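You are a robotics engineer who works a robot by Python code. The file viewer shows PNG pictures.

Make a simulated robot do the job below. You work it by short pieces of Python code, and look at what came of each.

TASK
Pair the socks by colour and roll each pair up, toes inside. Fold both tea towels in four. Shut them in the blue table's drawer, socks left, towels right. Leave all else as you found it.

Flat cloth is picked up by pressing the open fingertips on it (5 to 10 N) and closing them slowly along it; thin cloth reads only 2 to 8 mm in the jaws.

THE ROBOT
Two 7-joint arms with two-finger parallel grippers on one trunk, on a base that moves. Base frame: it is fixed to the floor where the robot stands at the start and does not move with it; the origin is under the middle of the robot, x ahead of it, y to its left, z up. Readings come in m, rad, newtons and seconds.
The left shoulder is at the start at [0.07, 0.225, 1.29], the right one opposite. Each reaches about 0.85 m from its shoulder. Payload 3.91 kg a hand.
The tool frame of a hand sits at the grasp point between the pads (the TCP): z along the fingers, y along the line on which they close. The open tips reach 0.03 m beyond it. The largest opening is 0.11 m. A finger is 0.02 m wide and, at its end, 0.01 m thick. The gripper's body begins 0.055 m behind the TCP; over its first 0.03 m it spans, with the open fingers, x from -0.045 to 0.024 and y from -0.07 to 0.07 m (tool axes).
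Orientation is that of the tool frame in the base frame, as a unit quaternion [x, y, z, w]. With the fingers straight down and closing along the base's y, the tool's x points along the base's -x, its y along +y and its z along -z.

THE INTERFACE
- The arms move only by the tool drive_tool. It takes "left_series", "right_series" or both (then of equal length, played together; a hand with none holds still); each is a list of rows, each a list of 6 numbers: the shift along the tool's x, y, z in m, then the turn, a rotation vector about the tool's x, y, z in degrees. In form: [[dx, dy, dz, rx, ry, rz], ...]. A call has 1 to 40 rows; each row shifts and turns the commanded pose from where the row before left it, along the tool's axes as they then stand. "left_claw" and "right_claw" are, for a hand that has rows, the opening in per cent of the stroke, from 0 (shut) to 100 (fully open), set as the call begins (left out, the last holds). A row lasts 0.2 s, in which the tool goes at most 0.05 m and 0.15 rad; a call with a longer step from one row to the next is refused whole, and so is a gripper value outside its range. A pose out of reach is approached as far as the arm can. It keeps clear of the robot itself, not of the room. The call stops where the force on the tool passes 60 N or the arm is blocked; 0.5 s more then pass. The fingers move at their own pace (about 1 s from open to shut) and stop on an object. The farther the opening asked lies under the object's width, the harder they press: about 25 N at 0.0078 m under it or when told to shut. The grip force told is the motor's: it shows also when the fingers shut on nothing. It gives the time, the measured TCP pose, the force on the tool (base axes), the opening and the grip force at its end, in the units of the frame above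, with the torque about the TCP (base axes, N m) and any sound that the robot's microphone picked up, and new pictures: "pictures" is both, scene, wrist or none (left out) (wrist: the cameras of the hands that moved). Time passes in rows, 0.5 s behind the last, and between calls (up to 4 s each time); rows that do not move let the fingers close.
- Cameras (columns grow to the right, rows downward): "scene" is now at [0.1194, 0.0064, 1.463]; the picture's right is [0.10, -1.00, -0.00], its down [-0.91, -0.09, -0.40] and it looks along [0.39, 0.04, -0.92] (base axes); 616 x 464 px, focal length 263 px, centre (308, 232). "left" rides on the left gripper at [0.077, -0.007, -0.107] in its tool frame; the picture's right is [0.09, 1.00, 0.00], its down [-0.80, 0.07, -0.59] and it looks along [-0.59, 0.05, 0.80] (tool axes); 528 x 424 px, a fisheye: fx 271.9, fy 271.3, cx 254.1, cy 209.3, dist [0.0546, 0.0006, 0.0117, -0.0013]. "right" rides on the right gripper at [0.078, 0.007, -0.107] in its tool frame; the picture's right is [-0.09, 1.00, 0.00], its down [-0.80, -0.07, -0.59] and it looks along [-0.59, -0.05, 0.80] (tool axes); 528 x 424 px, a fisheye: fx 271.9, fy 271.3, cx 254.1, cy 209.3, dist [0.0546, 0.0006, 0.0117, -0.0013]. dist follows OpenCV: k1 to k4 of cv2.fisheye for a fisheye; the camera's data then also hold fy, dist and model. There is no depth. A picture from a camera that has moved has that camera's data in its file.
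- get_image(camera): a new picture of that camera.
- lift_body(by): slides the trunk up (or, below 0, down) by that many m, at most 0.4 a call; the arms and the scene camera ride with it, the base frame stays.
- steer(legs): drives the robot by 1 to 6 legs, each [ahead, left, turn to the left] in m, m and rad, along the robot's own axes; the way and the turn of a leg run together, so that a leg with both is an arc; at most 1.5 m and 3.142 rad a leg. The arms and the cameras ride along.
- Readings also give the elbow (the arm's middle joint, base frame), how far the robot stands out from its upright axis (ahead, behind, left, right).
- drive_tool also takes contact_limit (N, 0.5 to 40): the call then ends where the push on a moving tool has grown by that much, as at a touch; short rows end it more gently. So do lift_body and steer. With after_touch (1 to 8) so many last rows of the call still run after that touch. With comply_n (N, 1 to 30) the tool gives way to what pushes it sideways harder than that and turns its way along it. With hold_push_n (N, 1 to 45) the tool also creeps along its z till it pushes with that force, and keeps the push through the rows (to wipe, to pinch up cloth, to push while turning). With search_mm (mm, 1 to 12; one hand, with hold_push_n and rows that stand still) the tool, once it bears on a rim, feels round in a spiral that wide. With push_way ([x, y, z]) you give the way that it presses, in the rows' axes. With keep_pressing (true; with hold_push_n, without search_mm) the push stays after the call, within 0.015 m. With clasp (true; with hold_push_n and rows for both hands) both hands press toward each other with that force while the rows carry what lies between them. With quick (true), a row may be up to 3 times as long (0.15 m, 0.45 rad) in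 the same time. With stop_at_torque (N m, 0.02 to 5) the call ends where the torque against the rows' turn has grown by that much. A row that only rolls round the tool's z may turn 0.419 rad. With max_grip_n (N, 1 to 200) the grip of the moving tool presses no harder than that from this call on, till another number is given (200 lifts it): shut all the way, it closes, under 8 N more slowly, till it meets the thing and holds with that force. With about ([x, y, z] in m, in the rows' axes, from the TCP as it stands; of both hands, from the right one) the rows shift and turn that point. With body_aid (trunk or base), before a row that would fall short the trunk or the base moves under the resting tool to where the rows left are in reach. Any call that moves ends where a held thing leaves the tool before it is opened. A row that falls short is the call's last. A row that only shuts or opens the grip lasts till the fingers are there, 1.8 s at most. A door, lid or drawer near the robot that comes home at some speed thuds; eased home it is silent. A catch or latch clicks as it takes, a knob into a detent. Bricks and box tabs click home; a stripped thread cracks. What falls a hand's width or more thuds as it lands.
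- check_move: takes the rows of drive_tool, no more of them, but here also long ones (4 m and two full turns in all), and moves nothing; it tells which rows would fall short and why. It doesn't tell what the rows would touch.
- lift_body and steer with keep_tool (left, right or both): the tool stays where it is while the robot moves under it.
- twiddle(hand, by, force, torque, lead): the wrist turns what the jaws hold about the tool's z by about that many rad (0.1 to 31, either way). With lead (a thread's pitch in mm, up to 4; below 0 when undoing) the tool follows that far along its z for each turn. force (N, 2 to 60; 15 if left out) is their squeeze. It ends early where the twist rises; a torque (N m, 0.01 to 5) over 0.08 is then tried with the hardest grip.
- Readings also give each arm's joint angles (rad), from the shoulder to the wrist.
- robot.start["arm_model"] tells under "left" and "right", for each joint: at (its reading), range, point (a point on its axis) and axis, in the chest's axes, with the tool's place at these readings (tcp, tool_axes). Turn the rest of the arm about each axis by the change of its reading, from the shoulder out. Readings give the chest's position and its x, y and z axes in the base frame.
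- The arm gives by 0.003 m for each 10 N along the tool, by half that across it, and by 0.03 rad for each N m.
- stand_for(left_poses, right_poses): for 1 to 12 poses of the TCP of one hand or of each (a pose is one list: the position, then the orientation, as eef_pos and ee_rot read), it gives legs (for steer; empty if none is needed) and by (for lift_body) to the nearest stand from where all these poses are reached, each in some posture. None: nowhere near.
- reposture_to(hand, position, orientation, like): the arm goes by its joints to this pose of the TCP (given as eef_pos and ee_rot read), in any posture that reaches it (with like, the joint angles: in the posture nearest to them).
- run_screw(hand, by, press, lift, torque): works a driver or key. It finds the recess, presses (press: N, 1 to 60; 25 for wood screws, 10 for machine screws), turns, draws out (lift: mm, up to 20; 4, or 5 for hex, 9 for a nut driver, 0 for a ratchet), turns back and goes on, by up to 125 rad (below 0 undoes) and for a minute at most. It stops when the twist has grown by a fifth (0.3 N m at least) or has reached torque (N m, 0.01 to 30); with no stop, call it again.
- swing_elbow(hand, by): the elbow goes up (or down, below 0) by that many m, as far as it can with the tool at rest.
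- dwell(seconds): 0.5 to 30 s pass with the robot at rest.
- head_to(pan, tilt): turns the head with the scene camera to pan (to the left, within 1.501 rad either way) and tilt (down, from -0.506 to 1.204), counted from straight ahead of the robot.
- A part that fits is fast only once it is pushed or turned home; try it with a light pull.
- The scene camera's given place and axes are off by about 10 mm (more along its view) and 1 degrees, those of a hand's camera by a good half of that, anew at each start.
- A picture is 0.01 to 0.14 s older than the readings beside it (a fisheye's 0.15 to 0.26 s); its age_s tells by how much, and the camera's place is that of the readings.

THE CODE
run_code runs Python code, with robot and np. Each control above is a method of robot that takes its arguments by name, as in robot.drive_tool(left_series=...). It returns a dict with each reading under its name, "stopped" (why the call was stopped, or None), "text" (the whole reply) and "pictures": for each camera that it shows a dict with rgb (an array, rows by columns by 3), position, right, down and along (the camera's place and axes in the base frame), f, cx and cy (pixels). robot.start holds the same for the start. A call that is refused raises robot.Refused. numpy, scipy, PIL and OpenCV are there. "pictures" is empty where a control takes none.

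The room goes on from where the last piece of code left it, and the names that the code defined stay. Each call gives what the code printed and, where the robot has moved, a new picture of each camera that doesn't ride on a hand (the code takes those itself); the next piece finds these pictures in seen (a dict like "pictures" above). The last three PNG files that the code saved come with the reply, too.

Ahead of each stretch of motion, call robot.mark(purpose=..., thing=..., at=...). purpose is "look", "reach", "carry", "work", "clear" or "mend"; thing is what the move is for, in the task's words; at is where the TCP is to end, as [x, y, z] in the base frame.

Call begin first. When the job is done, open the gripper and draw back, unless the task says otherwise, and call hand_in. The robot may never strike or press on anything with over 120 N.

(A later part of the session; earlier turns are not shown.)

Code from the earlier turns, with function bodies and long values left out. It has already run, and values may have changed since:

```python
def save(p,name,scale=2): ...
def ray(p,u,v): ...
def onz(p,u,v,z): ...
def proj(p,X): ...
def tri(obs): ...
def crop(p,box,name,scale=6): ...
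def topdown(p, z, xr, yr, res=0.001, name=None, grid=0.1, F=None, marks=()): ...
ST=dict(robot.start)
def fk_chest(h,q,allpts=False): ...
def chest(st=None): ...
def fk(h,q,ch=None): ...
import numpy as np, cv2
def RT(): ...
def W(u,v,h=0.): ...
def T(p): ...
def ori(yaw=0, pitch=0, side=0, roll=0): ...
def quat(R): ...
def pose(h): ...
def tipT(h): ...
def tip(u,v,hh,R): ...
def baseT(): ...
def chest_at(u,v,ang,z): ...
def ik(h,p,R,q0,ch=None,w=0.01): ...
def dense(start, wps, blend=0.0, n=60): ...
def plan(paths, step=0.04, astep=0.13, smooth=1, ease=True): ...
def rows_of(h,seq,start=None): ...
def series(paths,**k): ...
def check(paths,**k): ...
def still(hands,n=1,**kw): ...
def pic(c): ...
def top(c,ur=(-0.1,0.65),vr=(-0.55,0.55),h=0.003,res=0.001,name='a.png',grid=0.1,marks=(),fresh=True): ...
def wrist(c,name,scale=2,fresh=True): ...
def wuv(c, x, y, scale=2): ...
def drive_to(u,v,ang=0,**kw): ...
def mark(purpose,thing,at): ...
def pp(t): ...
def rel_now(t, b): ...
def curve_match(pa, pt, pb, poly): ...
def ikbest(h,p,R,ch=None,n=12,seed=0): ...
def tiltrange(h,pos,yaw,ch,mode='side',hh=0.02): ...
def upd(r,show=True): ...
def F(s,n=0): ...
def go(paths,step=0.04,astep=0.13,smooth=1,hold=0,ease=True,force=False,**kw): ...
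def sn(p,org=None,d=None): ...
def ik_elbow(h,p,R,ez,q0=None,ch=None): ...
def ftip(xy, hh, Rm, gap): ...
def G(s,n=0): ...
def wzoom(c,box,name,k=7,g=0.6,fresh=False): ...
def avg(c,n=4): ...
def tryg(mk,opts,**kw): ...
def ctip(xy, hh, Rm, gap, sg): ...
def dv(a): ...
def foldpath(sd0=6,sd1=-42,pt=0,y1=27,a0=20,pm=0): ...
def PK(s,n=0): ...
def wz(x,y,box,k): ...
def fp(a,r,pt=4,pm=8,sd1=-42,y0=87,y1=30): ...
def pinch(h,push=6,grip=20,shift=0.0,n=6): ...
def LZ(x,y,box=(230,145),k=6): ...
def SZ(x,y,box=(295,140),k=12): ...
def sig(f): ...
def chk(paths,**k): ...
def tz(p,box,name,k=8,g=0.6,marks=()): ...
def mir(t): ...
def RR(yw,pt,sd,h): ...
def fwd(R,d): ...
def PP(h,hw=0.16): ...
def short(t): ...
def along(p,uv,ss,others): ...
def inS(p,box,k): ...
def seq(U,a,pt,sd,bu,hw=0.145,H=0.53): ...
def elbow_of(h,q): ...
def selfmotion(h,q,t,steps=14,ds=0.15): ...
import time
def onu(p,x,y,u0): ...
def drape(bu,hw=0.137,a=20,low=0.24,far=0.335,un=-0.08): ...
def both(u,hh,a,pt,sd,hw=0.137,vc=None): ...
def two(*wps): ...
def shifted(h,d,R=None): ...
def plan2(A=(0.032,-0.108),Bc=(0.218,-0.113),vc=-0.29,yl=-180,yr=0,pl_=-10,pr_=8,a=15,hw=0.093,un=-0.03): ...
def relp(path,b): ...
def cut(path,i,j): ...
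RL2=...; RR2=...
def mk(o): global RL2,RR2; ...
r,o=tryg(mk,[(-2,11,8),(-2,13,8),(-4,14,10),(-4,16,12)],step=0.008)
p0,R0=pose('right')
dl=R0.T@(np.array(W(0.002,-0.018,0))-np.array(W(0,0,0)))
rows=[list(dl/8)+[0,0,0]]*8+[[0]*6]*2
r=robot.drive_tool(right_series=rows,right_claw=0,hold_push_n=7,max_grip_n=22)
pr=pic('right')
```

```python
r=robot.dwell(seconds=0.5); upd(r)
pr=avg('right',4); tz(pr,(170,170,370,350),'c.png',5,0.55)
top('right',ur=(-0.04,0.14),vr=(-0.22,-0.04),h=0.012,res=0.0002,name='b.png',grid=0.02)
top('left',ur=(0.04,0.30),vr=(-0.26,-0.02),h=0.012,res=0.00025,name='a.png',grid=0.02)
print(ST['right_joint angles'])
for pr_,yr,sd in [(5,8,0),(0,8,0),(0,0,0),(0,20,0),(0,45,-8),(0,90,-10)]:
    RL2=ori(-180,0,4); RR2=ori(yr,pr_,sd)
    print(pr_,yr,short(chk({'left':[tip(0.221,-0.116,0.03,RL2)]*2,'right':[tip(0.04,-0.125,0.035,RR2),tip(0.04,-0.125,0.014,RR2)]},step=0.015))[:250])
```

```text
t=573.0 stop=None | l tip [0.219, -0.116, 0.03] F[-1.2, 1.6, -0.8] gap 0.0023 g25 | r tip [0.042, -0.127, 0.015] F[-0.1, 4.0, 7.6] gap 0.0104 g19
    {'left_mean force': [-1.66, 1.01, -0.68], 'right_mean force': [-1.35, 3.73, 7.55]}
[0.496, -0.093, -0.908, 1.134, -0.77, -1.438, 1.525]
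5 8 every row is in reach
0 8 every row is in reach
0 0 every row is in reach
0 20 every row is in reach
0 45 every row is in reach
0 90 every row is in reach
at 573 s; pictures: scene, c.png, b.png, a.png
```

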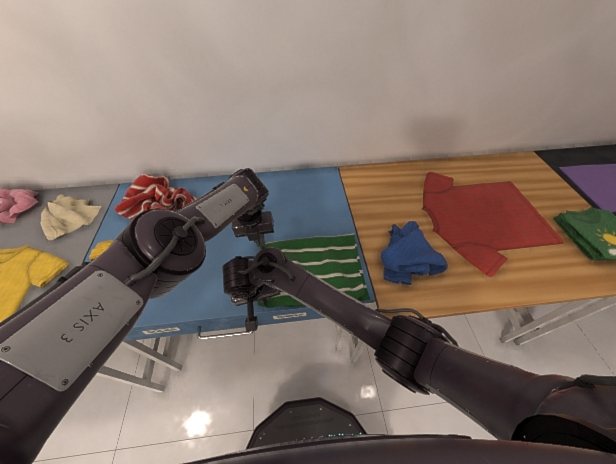

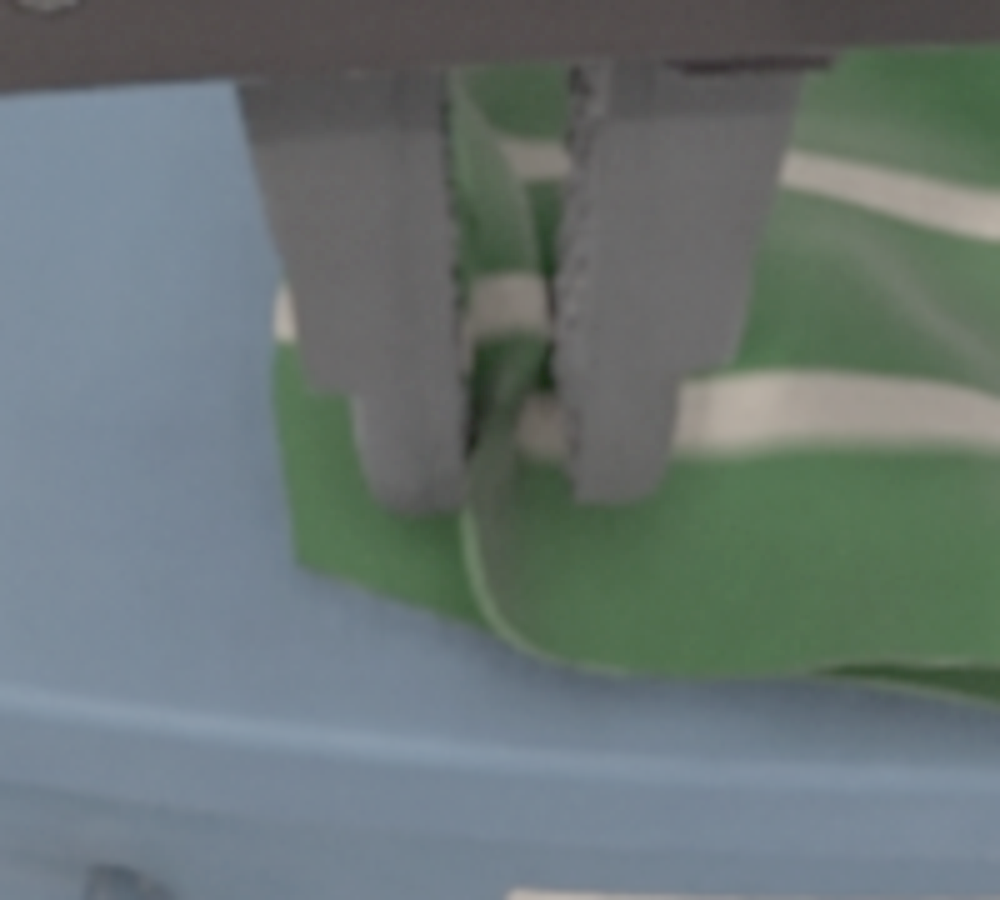

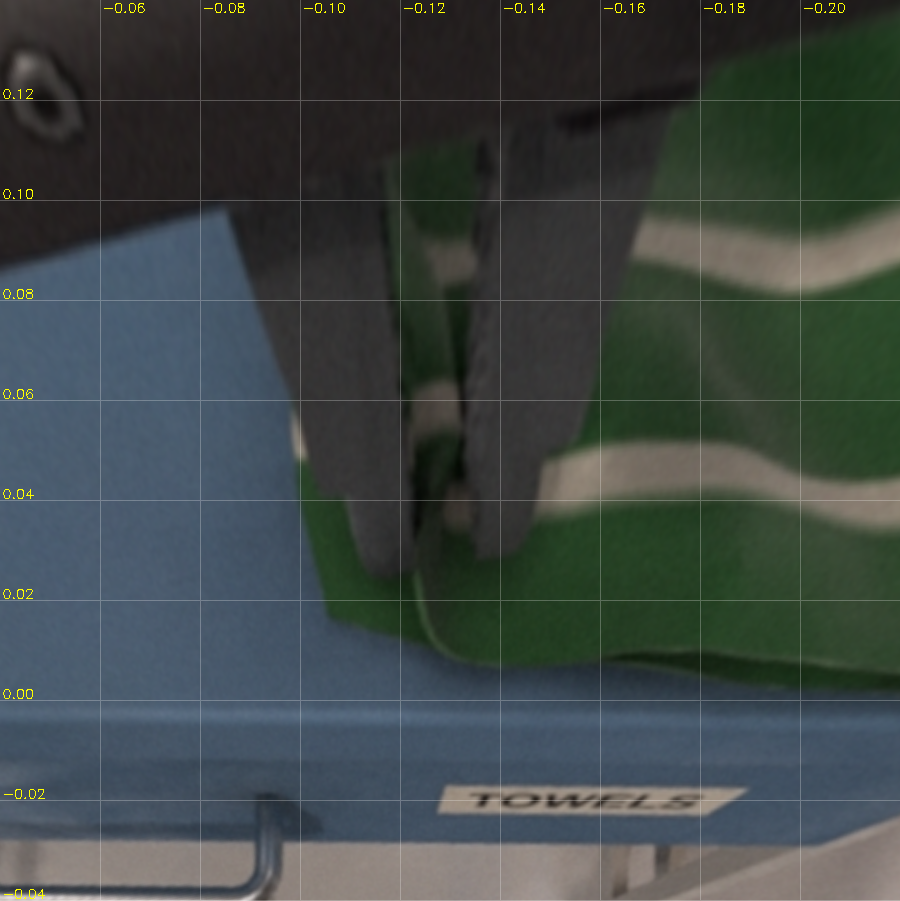

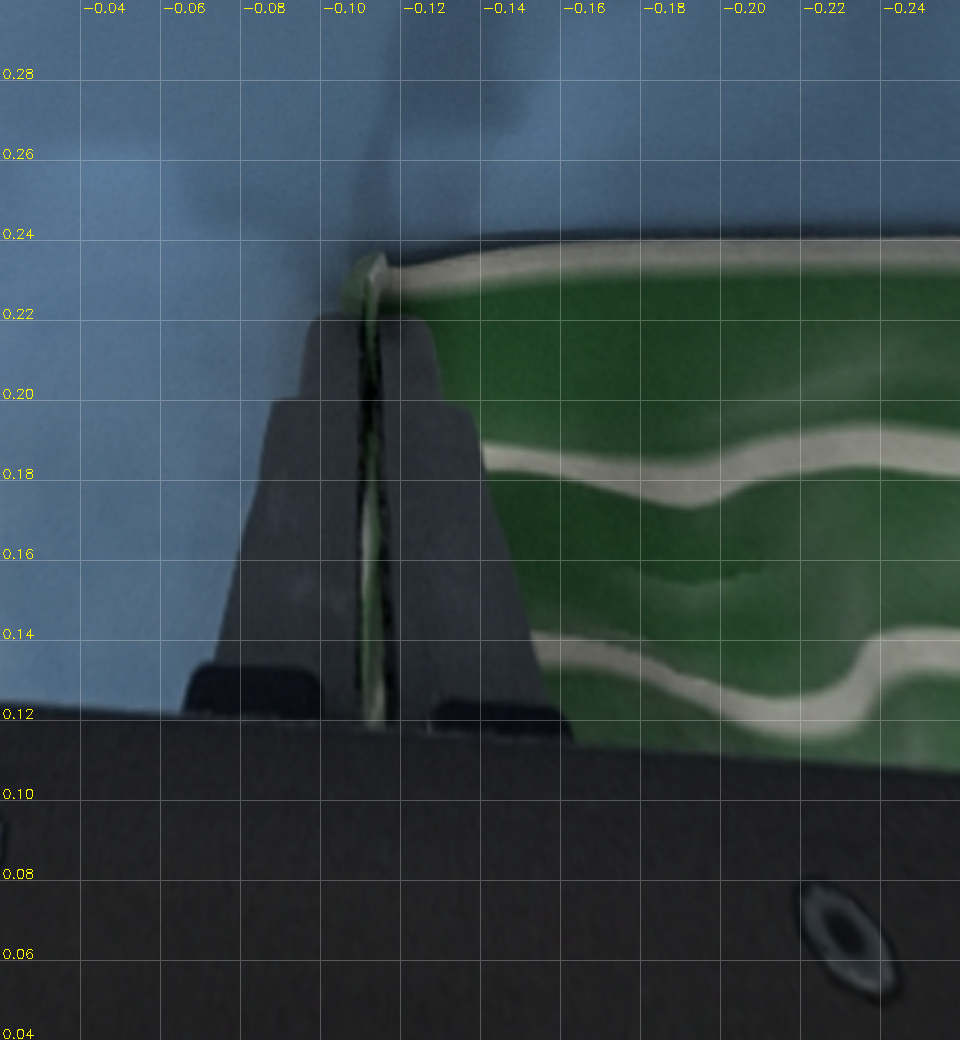

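```python
RL2=ori(-180,0,4); RR2=ori(5,0,-1.5)
pth={'left':[tip(0.221,-0.116,0.03,RL2)]*4,
     'right':[tip(0.041,-0.128,0.023,ori(8,9,-8)),tip(0.038,-0.133,0.027,ori(6,4,-5)),tip(0.035,-0.137,0.026,RR2),tip(0.035,-0.137,0.0165,RR2)]}
r=go(pth,step=0.005,astep=0.06,right_claw=37)
r=still(['right'],2,hold_push_n=7)
pr=avg('right',2); tz(pr,(170,170,370,350),'c.png',5,0.55); print(ST['right_joint angles'])
```

```text
t=575.3 stop=None | l tip [0.22, -0.116, 0.029] F[-1.7, 1.8, -0.9] gap 0.0023 g25 | r tip [0.035, -0.138, 0.014] F[-0.9, 2.5, 1.0] gap 0.0403 g1
   !! left off by 0.0024 0.031
t=576.2 stop=None | l tip [0.219, -0.116, 0.03] F[-1.6, 1.9, -0.9] gap 0.0023 g26 | r tip [0.036, -0.138, 0.013] F[-1.4, 2.6, 5.2] gap 0.0403 g0
    {'left_mean force': [-2.11, 1.13, -0.95], 'right_mean force': [-2.24, 2.01, 4.25]}
[0.545, -0.169, -0.649, 0.944, -1.157, -1.382, 1.705]
at 576 s; pictures: scene, c.png
```

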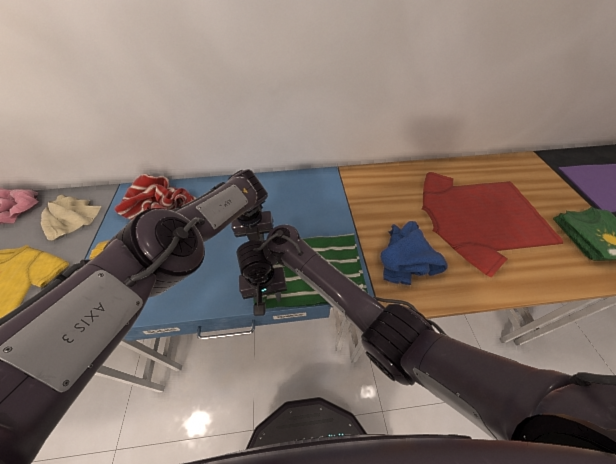

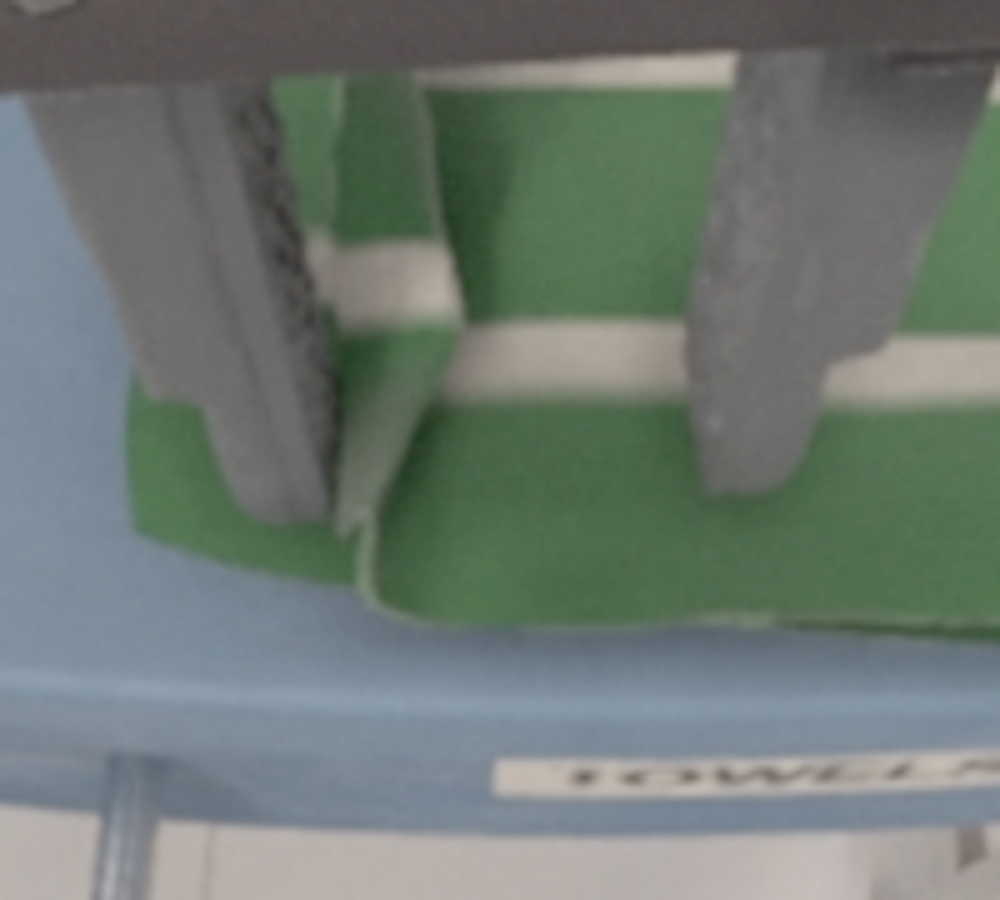

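```python
r=robot.drive_tool(right_series=[[0]*6]*9,right_claw=0,hold_push_n=6.5,max_grip_n=35); upd(r)
pr=pic('right'); tz(pr,(170,170,370,350),'c.png',5,0.55)
```

```text
t=583.0 stop=None | l tip [0.22, -0.116, 0.03] F[-1.7, 1.8, -0.8] gap 0.0023 g25 | r tip [0.036, -0.138, 0.012] F[0.1, 2.0, 5.0] gap 0.0044 g6
    {'left_mean force': [-2.11, 1.08, -0.71], 'right_mean force': [-0.8, 1.5, 6.5]}
at 583 s; pictures: scene, c.png
```

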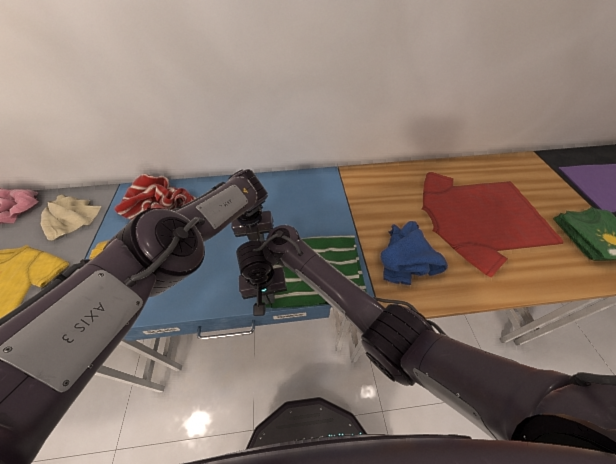

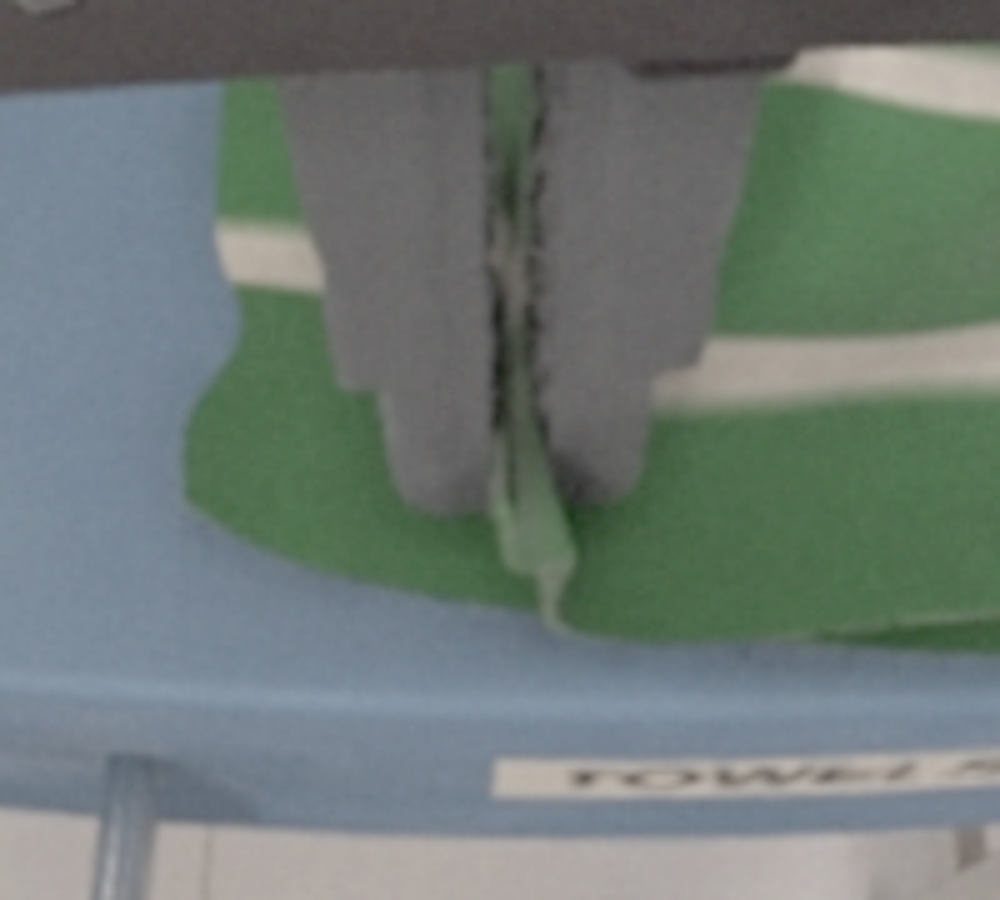

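```python
r=robot.drive_tool(right_series=[[0]*6]*5,right_claw=42,hold_push_n=3); upd(r)
pr=pic('right'); tz(pr,(170,170,370,350),'b.png',5,0.55)
RR3=ori(5,0,0)
r=go({'right':[tip(0.035,-0.136,0.021,RR3),tip(0.033,-0.10,0.021,RR3),tip(0.033,-0.062,0.019,RR3),tip(0.04,-0.06,0.045,RR3)]},step=0.012)
pr=avg('right',2); tz(pr,(220,170,460,370),'c.png',4,0.55)
top('right',ur=(-0.04,0.14),vr=(-0.22,-0.04),h=0.012,res=0.0002,name='a.png',grid=0.02)
```

```text
t=585.0 stop=None | l tip [0.22, -0.116, 0.03] F[-1.6, 1.7, -0.7] gap 0.0023 g25 | r tip [0.035, -0.138, 0.013] F[-0.3, 0.6, 3.1] gap 0.0463 g0
    {'left_mean force': [-2.03, 1.18, -0.68], 'right_mean force': [-0.66, 0.58, 3.49]}
Traceback (most recent call last):
  File "code241", line 4, in <module>
    r=go({'right':[tip(0.035,-0.136,0.021,RR3),tip(0.033,-0.10,0.021,RR3),tip(0.033,-0.062,0.019,RR3),tip(0.04,-0.06,0.045,RR3)]},step=0.012)
  File "code22", line 7, in go
    if 'every row' not in r['text']: raise RuntimeError('not moved: '+r['text'])
                                     ^^^^^^^^^^^^^^^^^^^^^^^^^^^^^^^^^^^^^^^^^^^
RuntimeError: not moved: right hand would fall short: row 6, 7, 8, 9, 10, 11 (row 6: the arm would meet the robot's body; short by 0.01 m and 0.0 rad; no clear posture reaches the last pose from here; it does with the base 0.071 m ahead and 0.071 to the left; it does with the tool turned by [0.244, -0.087, 0.0] rad about the base axes; with body_aid the robot looks for a place from which the rows are in reach)
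at 585 s; pictures: scene, b.png
```

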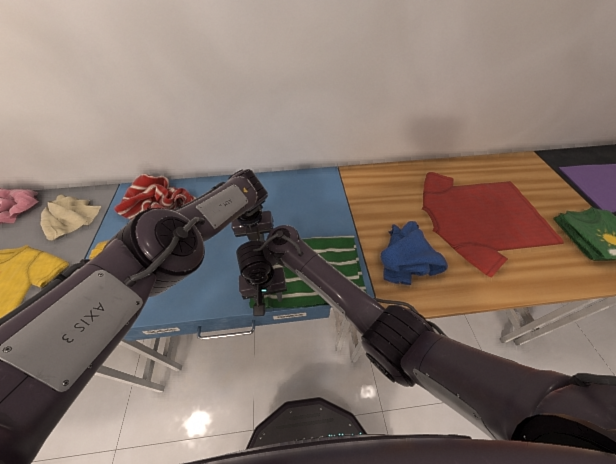

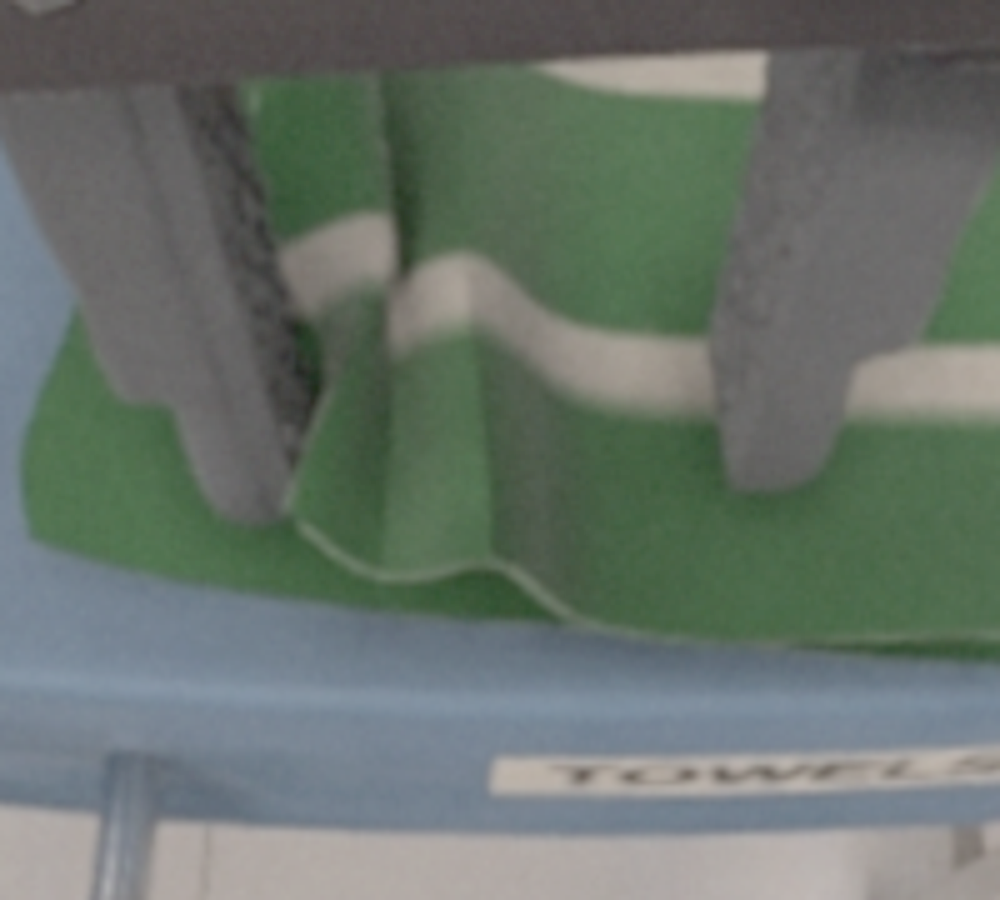

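```python
def mk(o):
    sd,pt,ve=o; Rb=ori(8,pt,sd)
    return {'right':[tip(0.035,-0.137,0.021,ori(6,pt/2,sd/3)),ftip((0.036,-0.155),0.0195,Rb,0.046),ftip((0.033,-0.12),0.0185,Rb,0.046),ftip((0.031,ve),0.0185,Rb,0.046),ftip((0.035,ve),0.045,Rb,0.046)]}
r,o=tryg(mk,[(15,4,-0.082),(22,5,-0.082),(28,6,-0.085)],step=0.012)
pr=avg('right',2); tz(pr,(220,170,460,370),'c.png',4,0.55)
top('right',ur=(-0.04,0.14),vr=(-0.22,-0.04),h=0.012,res=0.0002,name='a.png',grid=0.02); print(ST['right_joint angles'])
```

```text
option (15, 4, -0.082)
t=587.8 stop=None | l tip [0.22, -0.116, 0.03] F[-1.3, 1.8, -0.9] gap 0.0023 g25 | r tip [0.031, -0.06, 0.051] F[0.7, 1.6, -0.2] gap 0.0463 g0
[0.515, -0.169, -0.66, 1.084, -1.136, -1.155, 1.663]
at 588 s; pictures: scene, c.png, a.png
```

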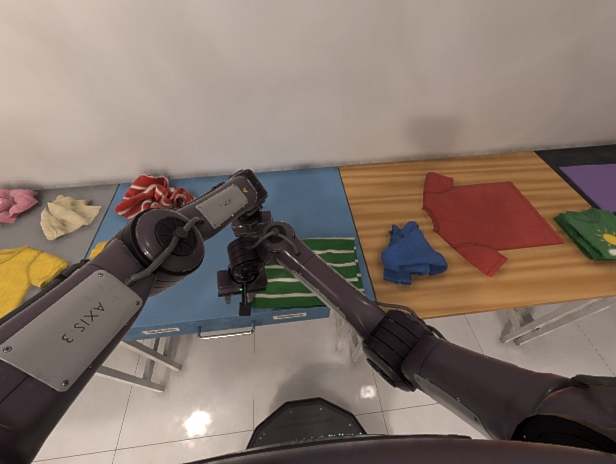

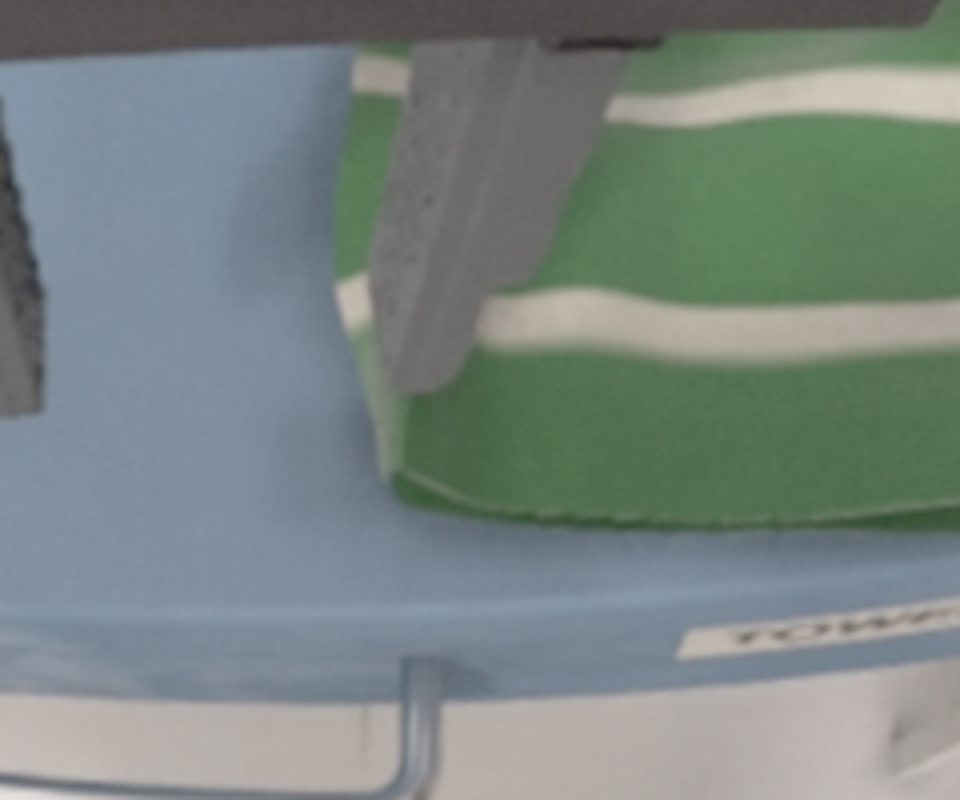

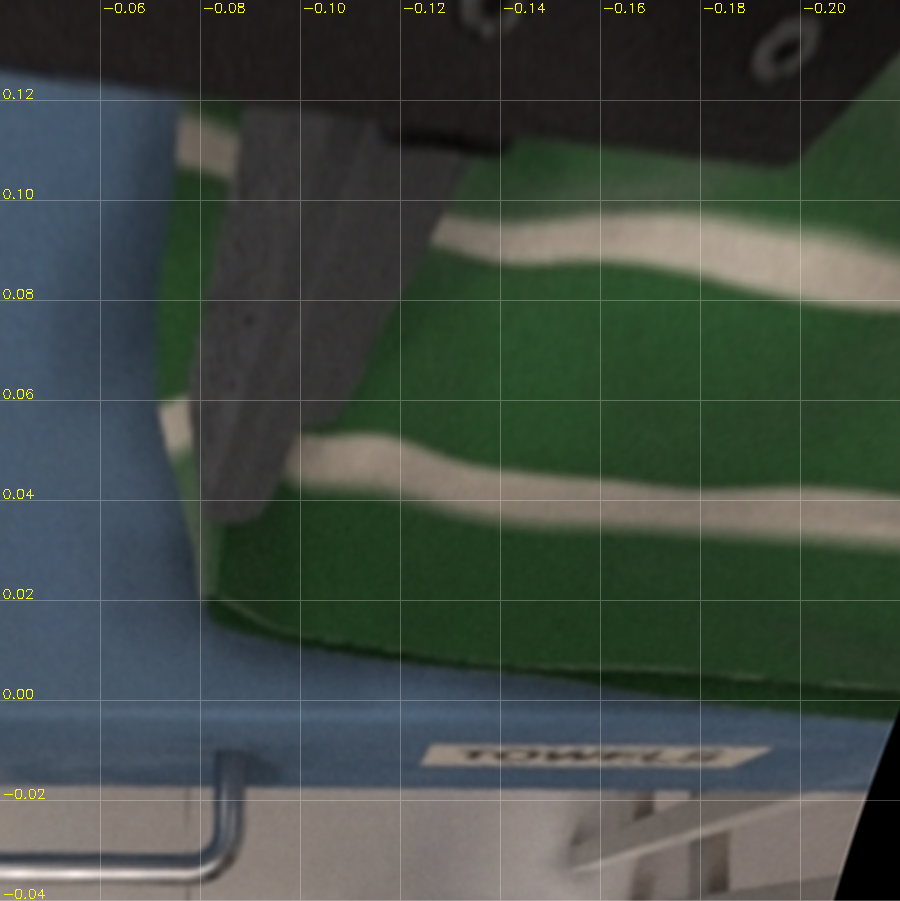

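```python
def plan3(pt=14,yr=100,sd=68,vc=-0.26,af=-25,hw=0.095):
    RLh=ori(-180,0,4); Rp=ori(10,pt,0); Rf=ori(yr,0,-sd)
    L=[tip(0.22,-0.116,0.03,RLh)]*2+[tip(0.171,-0.088,0.03,ori(-171,0,4))]*5
    Rr=[tip(0.068,-0.13,0.04,Rp),tip(0.068,-0.13,0.016,Rp),tip(0.018,-0.122,0.016,ori(19,pt,0)),tip(0.0,-0.125,0.06,ori(40,pt,-15)),tip(-0.065,-0.11,0.03,Rf),tip(-0.055,-0.108,0.012,Rf),tip(-0.012,-0.10,0.006,Rf)]
    for ang,c,hh,sl,sr in [(10,(0.09,-0.13),0.14,15,65),(50,(0.10,-0.2),0.28,35,60),(90,(0.09,vc),0.35,50,55)]:
        d=np.array([np.cos(np.radians(ang)),np.sin(np.radians(ang))])*hw; f=(ang-10)/80
        L.append(tip(c[0]+d[0],c[1]+d[1],hh,ori(-171+(66)*f,8*f,sl)))
        Rr.append(tip(c[0]-d[0],c[1]-d[1],hh,ori(yr+(180+af-yr)*f,0,-sr)))
    for u,hh,p_,s_ in [(0.16,0.26,8,55),(0.28,0.16,5,58),(0.15,0.14,3,52),(0.07,0.03,0,48)]:
        L.append(tip(u,vc+hw,hh,ori(-105,p_,s_))); Rr.append(tip(u,vc-hw,hh,ori(180+af,0,-48)))
    return {'left':L,'right':Rr}
for kw in [dict(),dict(pt=20),dict(pt=20,yr=110,sd=60)]:
    pth=plan3(**kw)
    print(kw,'drag:',short(chk(cut(pth,0,3),step=0.03))[:300]); print('  grasp:',short(chk(cut(pth,0,7),step=0.04,astep=0.15))[:300]); print('   all:',short(chk(pth,step=0.075,astep=0.22))[:400])
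```

```text
{} drag: every row is in reach
  grasp: right hand would fall short: row 17 (row 17: the arm would meet the robot's body; short by 0.004 m and 0.035 rad)
   all: right hand would fall short: row 16, 17, 18, 19, 20, 21, 22, 23, 24, 25, 26, 27, 28 (row 16: joint 3 at its end (1 is at the shoulder); short by 0.037 m and 0.087 rad)
{'pt': 20} drag: every row is in reach
  grasp: right hand would fall short: row 18 (row 18: the arm would meet the robot's body; short by 0.023 m and 0.0 rad)
   all: right hand would fall short: row 16, 17, 18, 19, 20, 21, 22, 23, 24, 25, 26, 27, 28 (row 16: joint 3 at its end (1 is at the shoulder); short by 0.033 m and 0.087 rad)
{'pt': 20, 'yr': 110, 'sd': 60} drag: every row is in reach
  grasp: right hand would fall short: row 18, 19 (row 18: joint 3 at its end (1 is at the shoulder); short by 0.022 m and 0.0 rad)
   all: right hand would fall short: row 12, 15, 16, 17, 18, 19, 20, 21, 22, 23, 24, 25, 26, 27, 28 (row 12: joint 3 at its end (1 is at the shoulder); short by 0.012 m and 0.017 rad)
at 588 s; pictures: scene
```

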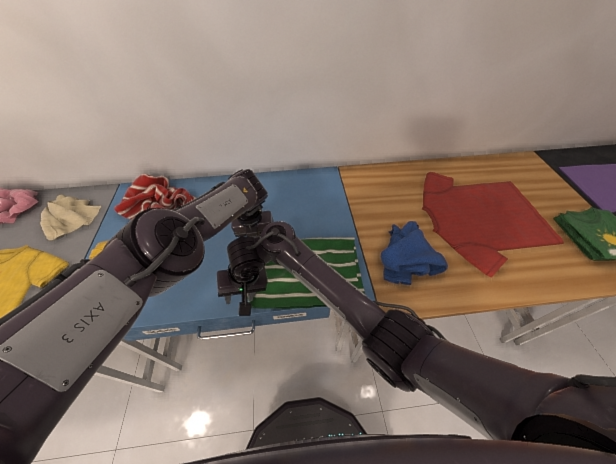

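```python
mark('work','green tea towel',W(0.018,-0.122,0.016))
Rp=ori(10,12,0)
r=go({'right':[tip(0.068,-0.13,0.045,Rp),tip(0.068,-0.13,0.018,Rp)]},step=0.02,right_claw=35)
r=still(['right'],2,hold_push_n=4)
hz=tipT('right')[2]
r=go({'left':[tip(0.171,-0.088,0.03,ori(-171,0,4))],'right':[tip(0.018,-0.122,hz-0.0005,ori(19,12,0))]},step=0.008)
pr=avg('right',2); tz(pr,(120,170,460,400),'c.png',3,0.55)
ps=avg('scene',3); crop(ps,(200,200,400,340),'a.png',5)
```

```text
t=589.4 stop=None | l tip [0.22, -0.116, 0.03] F[-1.3, 1.8, -1.0] gap 0.0023 g25 | r tip [0.068, -0.13, 0.017] F[-0.1, 1.4, 1.0] gap 0.0382 g0
t=590.0 stop=None | l tip [0.22, -0.116, 0.03] F[-1.2, 1.8, -0.8] gap 0.0023 g25 | r tip [0.067, -0.13, 0.015] F[0.6, 1.7, 2.6] gap 0.0382 g0
    {'left_mean force': [-1.89, 1.23, -1.0], 'right_mean force': [-0.46, 1.86, 1.3]}
t=592.7 stop=None | l tip [0.17, -0.088, 0.03] F[0.2, 2.7, -0.2] gap 0.0023 g25 | r tip [0.018, -0.122, 0.015] F[-0.0, 1.8, 1.3] gap 0.0382 g0
at 593 s; pictures: scene, c.png, a.png
```

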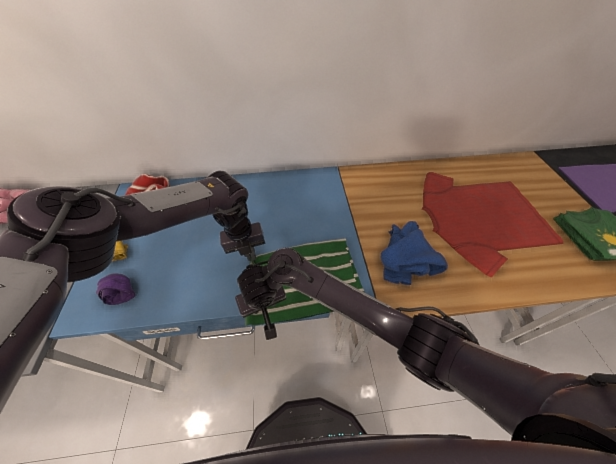

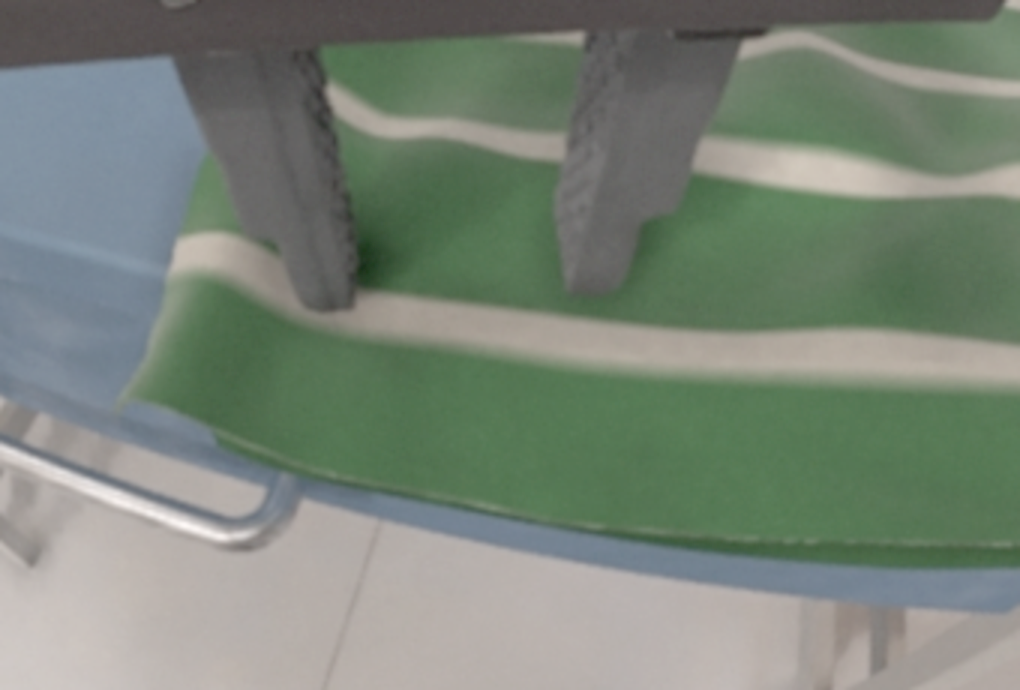

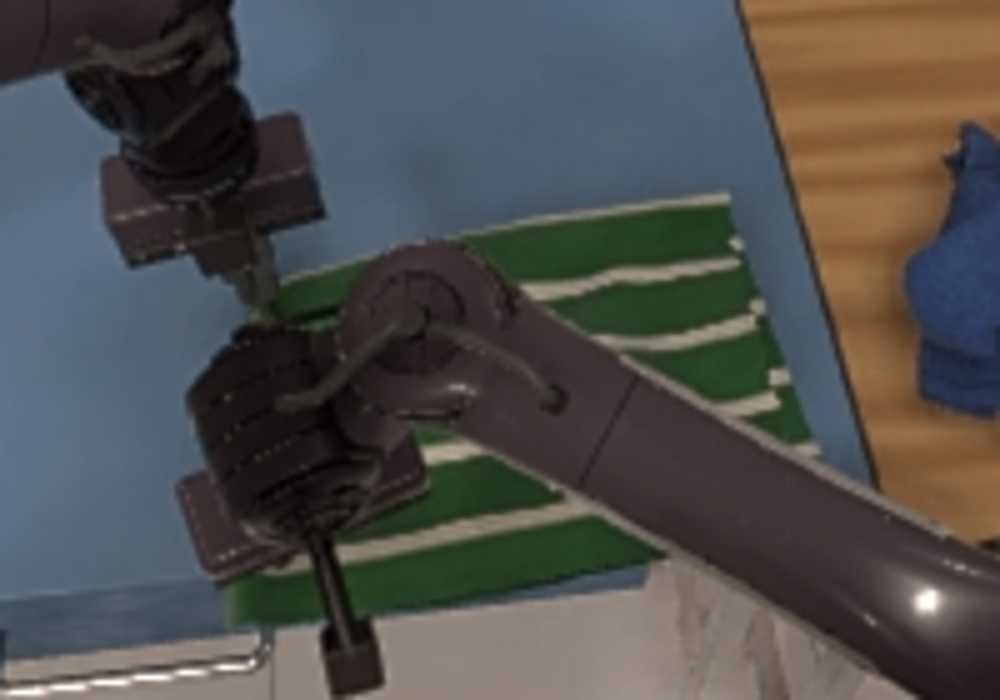

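```python
def RZ(x,y,box,k): return LZ(x,y,box,k)
for nm,xy in [('top',(120,407)),('bottom',(215,437)),('edge',(400,495)),('s1',(172,255))]:
    print(nm,[T(onz(pr,*LZ(*xy,(120,170),3),z)).tolist() for z in (0.755,0.765)])
def tail(yr=105,sd=66,vc=-0.26,af=-25,hw=0.095,gv=-0.11):
    Rf=ori(yr,0,-sd); Lp=pose('left')
    L=[Lp]*2; Rr=[tip(-0.06,gv-0.012,0.016,Rf),tip(-0.012,gv,0.006,Rf)]
    for ang,c,hh,sl,sr in [(10,(0.10,-0.13),0.14,15,62),(50,(0.11,-0.2),0.28,35,55),(90,(0.10,vc),0.35,50,50)]:
        d=np.array([np.cos(np.radians(ang)),np.sin(np.radians(ang))])*hw; f=(ang-10)/80
        L.append(tip(c[0]+d[0],c[1]+d[1],hh,ori(-171+(66)*f,8*f,sl)))
        Rr.append(tip(c[0]-d[0],c[1]-d[1],hh,ori(yr+(180+af-yr)*f,0,-sr)))
    for u,hh,p_,s_ in [(0.16,0.26,8,55),(0.28,0.16,5,58),(0.15,0.14,3,52),(0.07,0.03,0,48)]:
        L.append(tip(u,vc+hw,hh,ori(-105,p_,s_))); Rr.append(tip(u,vc-hw,hh,ori(180+af,0,-48)))
    return {'left':L,'right':Rr}
tl=tail()
q=None
for t in tl['right']:
    b_=ikbest('right',*t); print(T(t[0]),np.round(b_[1],2),b_[0])
print(ST['right_joint angles'],ST['left_joint angles'])
rng=np.random.default_rng(2); good=[]; t0=time.time(); best=None
for i in range(150):
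    g_=dict(u1=rng.uniform(-0.04,0.03),v1=rng.uniform(-0.22,-0.13),h1=rng.uniform(0.05,0.13),y1=rng.uniform(20,110),p1=rng.uniform(0,40),s1=rng.uniform(-40,10),
            u2=rng.uniform(-0.09,-0.04),v2=rng.uniform(-0.22,-0.12),h2=rng.uniform(0.04,0.1),y2=rng.uniform(90,140),p2=rng.uniform(0,35),s2=rng.uniform(-75,-35))
    Rr=[tip(0.016,-0.124,0.035,ori(19,12,0)),tip(g_['u1'],g_['v1'],g_['h1'],ori(g_['y1'],g_['p1'],g_['s1'])),tip(g_['u2'],g_['v2'],g_['h2'],ori(g_['y2'],g_['p2'],g_['s2']))]
    pth={'left':[pose('left')]*3+tl['left'],'right':Rr+tl['right']}
    c=chk(pth,step=0.075,astep=0.22)
    if 'every' in c: good.append(g_); print({k:round(v,2) for k,v in g_.items()})
    elif i<4: print(short(c)[:300])
    if len(good)>=6 or time.time()-t0>120: break
print(i,time.time()-t0)
```

```text
top [[-0.030899775002157, -0.0705933853011442, 0.0050000000000000044], [-0.03500763496610465, -0.07678738876903367, 0.015000000000000013]]
bottom [[-0.03103074359866824, -0.09054983053607292, 0.0050000000000000044], [-0.0351283072893053, -0.09517493107668812, 0.015000000000000013]]
edge [[-0.03264438414867665, -0.12485218318370822, 0.0050000000000000044], [-0.03661508930550802, -0.12678055788724518, 0.015000000000000013]]
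s1 [[0.005251472636279514, -0.06327763796030134, 0.0050000000000000044], [-0.0016984665445263871, -0.07004677879775392, 0.015000000000000013]]
[-0.0865 -0.1291  0.0282] [-0.19  0.12 -1.22  1.4   0.93 -0.11 -1.36] (np.True_, np.float64(0.5243914233059588))
[-0.0385 -0.1171  0.0182] [ 0.06  0.1  -1.4   1.25  0.98 -0.28 -1.15] (np.True_, np.float64(0.48368603700948565))
[-0.0191 -0.1534  0.1541] [-0.23  0.14 -1.01  1.89  0.82 -0.45 -1.73] (np.True_, np.float64(0.5443776483171431))
[ 0.0301 -0.2886  0.2972] [-0.03  0.39 -0.05  2.31 -1.16 -0.76 -0.57] (np.True_, np.float64(0.20071086382619185))
[ 0.0903 -0.3758  0.3693] [ 1.    1.22 -0.87  1.96 -0.99  0.26 -0.38] (np.True_, np.float64(0.4799479817357196))
[ 0.1506 -0.3752  0.2801] [ 0.95  0.99 -0.96  1.63 -0.98  0.18 -0.63] (np.True_, np.float64(0.4890705393029833))
[ 0.2706 -0.3752  0.1801] [ 1.32  0.58 -1.76  0.86 -0.52  0.61 -0.58] (np.True_, np.float64(0.8057315013879063))
[ 0.1406 -0.3752  0.1601] [ 0.81  0.93 -1.11  1.48 -0.74  0.19 -0.8 ] (np.True_, np.float64(0.7233727381802676))
[ 0.0606 -0.3752  0.0501] [ 0.62  0.97 -1.29  1.5  -0.42  0.21 -0.89] (np.True_, np.float64(1.0135493996428526))
[0.492, 0.037, -0.963, 1.286, -0.979, -1.216, 1.59] [1.372, 0.145, -2.117, 0.817, -0.946, 0.26, -0.614]
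{'u1': -0.02, 'v1': -0.19, 'h1': 0.12, 'y1': 28.27, 'p1': 24.0, 's1': -3.57, 'u2': -0.08, 'v2': -0.21, 'h2': 0.06, 'y2': 122.87, 'p2': 19.68, 's2': -69.0}
{'u1': -0.01, 'v1': -0.16, 'h1': 0.08, 'y1': 76.99, 'p1': 38.7, 's1': -5.85, 'u2': -0.07, 'v2': -0.2, 'h2': 0.06, 'y2': 115.55, 'p2': 31.19, 's2': -43.98}
{'u1': -0.02, 'v1': -0.14, 'h1': 0.09, 'y1': 82.44, 'p1': 4.29, 's1': -34.77, 'u2': -0.08, 'v2': -0.13, 'h2': 0.08, 'y2': 132.46, 'p2': 22.56, 's2': -58.74}
{'u1': -0.0, 'v1': -0.17, 'h1': 0.12, 'y1': 59.44, 'p1': 35.69, 's1': -9.31, 'u2': -0.05, 'v2': -0.17, 'h2': 0.08, 'y2': 106.95, 'p2': 18.3, 's2': -66.35}
{'u1': -0.03, 'v1': -0.22, 'h1': 0.11, 'y1': 61.08, 'p1': 35.91, 's1': 1.76, 'u2': -0.07, 'v2': -0.12, 'h2': 0.08, 'y2': 128.29, 'p2': 14.25, 's2': -67.15}
{'u1': -0.03, 'v1': -0.2, 'h1': 0.1, 'y1': 30.14, 'p1': 0.8, 's1': 1.65, 'u2': -0.09, 'v2': -0.17, 'h2': 0.07, 'y2': 121.01, 'p2': 17.64, 's2': -37.51}
5 2.175443649291992
at 593 s; pictures: scene
```

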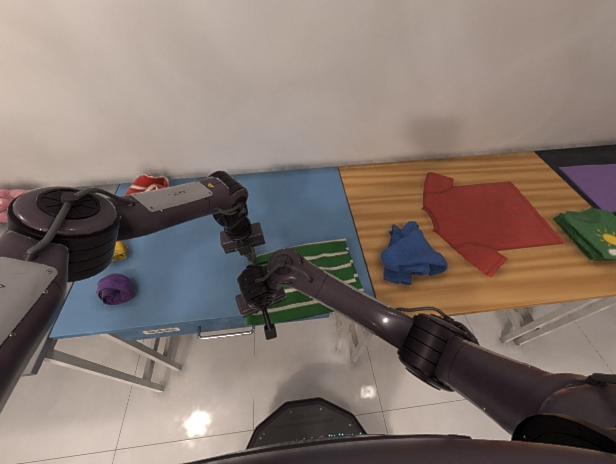

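```python
Rf=ori(105,0,-66)
mark('reach','green tea towel',W(-0.012,-0.11,0.006))
Rr=[tip(0.016,-0.124,0.04,ori(19,12,0)),tip(-0.03,-0.14,0.085,ori(75,12,-32)),tip(-0.075,-0.128,0.055,ori(108,4,-62)),tip(-0.066,-0.124,0.016,Rf)]
print(short(chk({'left':[pose('left')]*3+tl['left'],'right':Rr[:3]+tl['right']},step=0.075,astep=0.22)))
r=go({'right':Rr},step=0.035,astep=0.14,right_claw=42)
pr=avg('right',3); wrist('right','c.png'); print(ST['right_joint angles'])
ps=avg('scene',3); crop(ps,(200,220,400,380),'a.png',5)
```

```text
right hand would fall short: row 14, 15, 16 (row 14: joint 3 at its end (1 is at the shoulder); short by 0.051 m and 0.122 rad)
t=596.5 stop=None | l tip [0.171, -0.087, 0.03] F[0.2, 2.6, 0.3] gap 0.0023 g25 | r tip [-0.066, -0.123, 0.015] F[0.5, 2.3, 4.0] gap 0.0463 g0
[1.021, -0.305, -2.557, 1.447, -0.803, -1.583, 1.649]
at 597 s; pictures: scene, c.png, a.png
```

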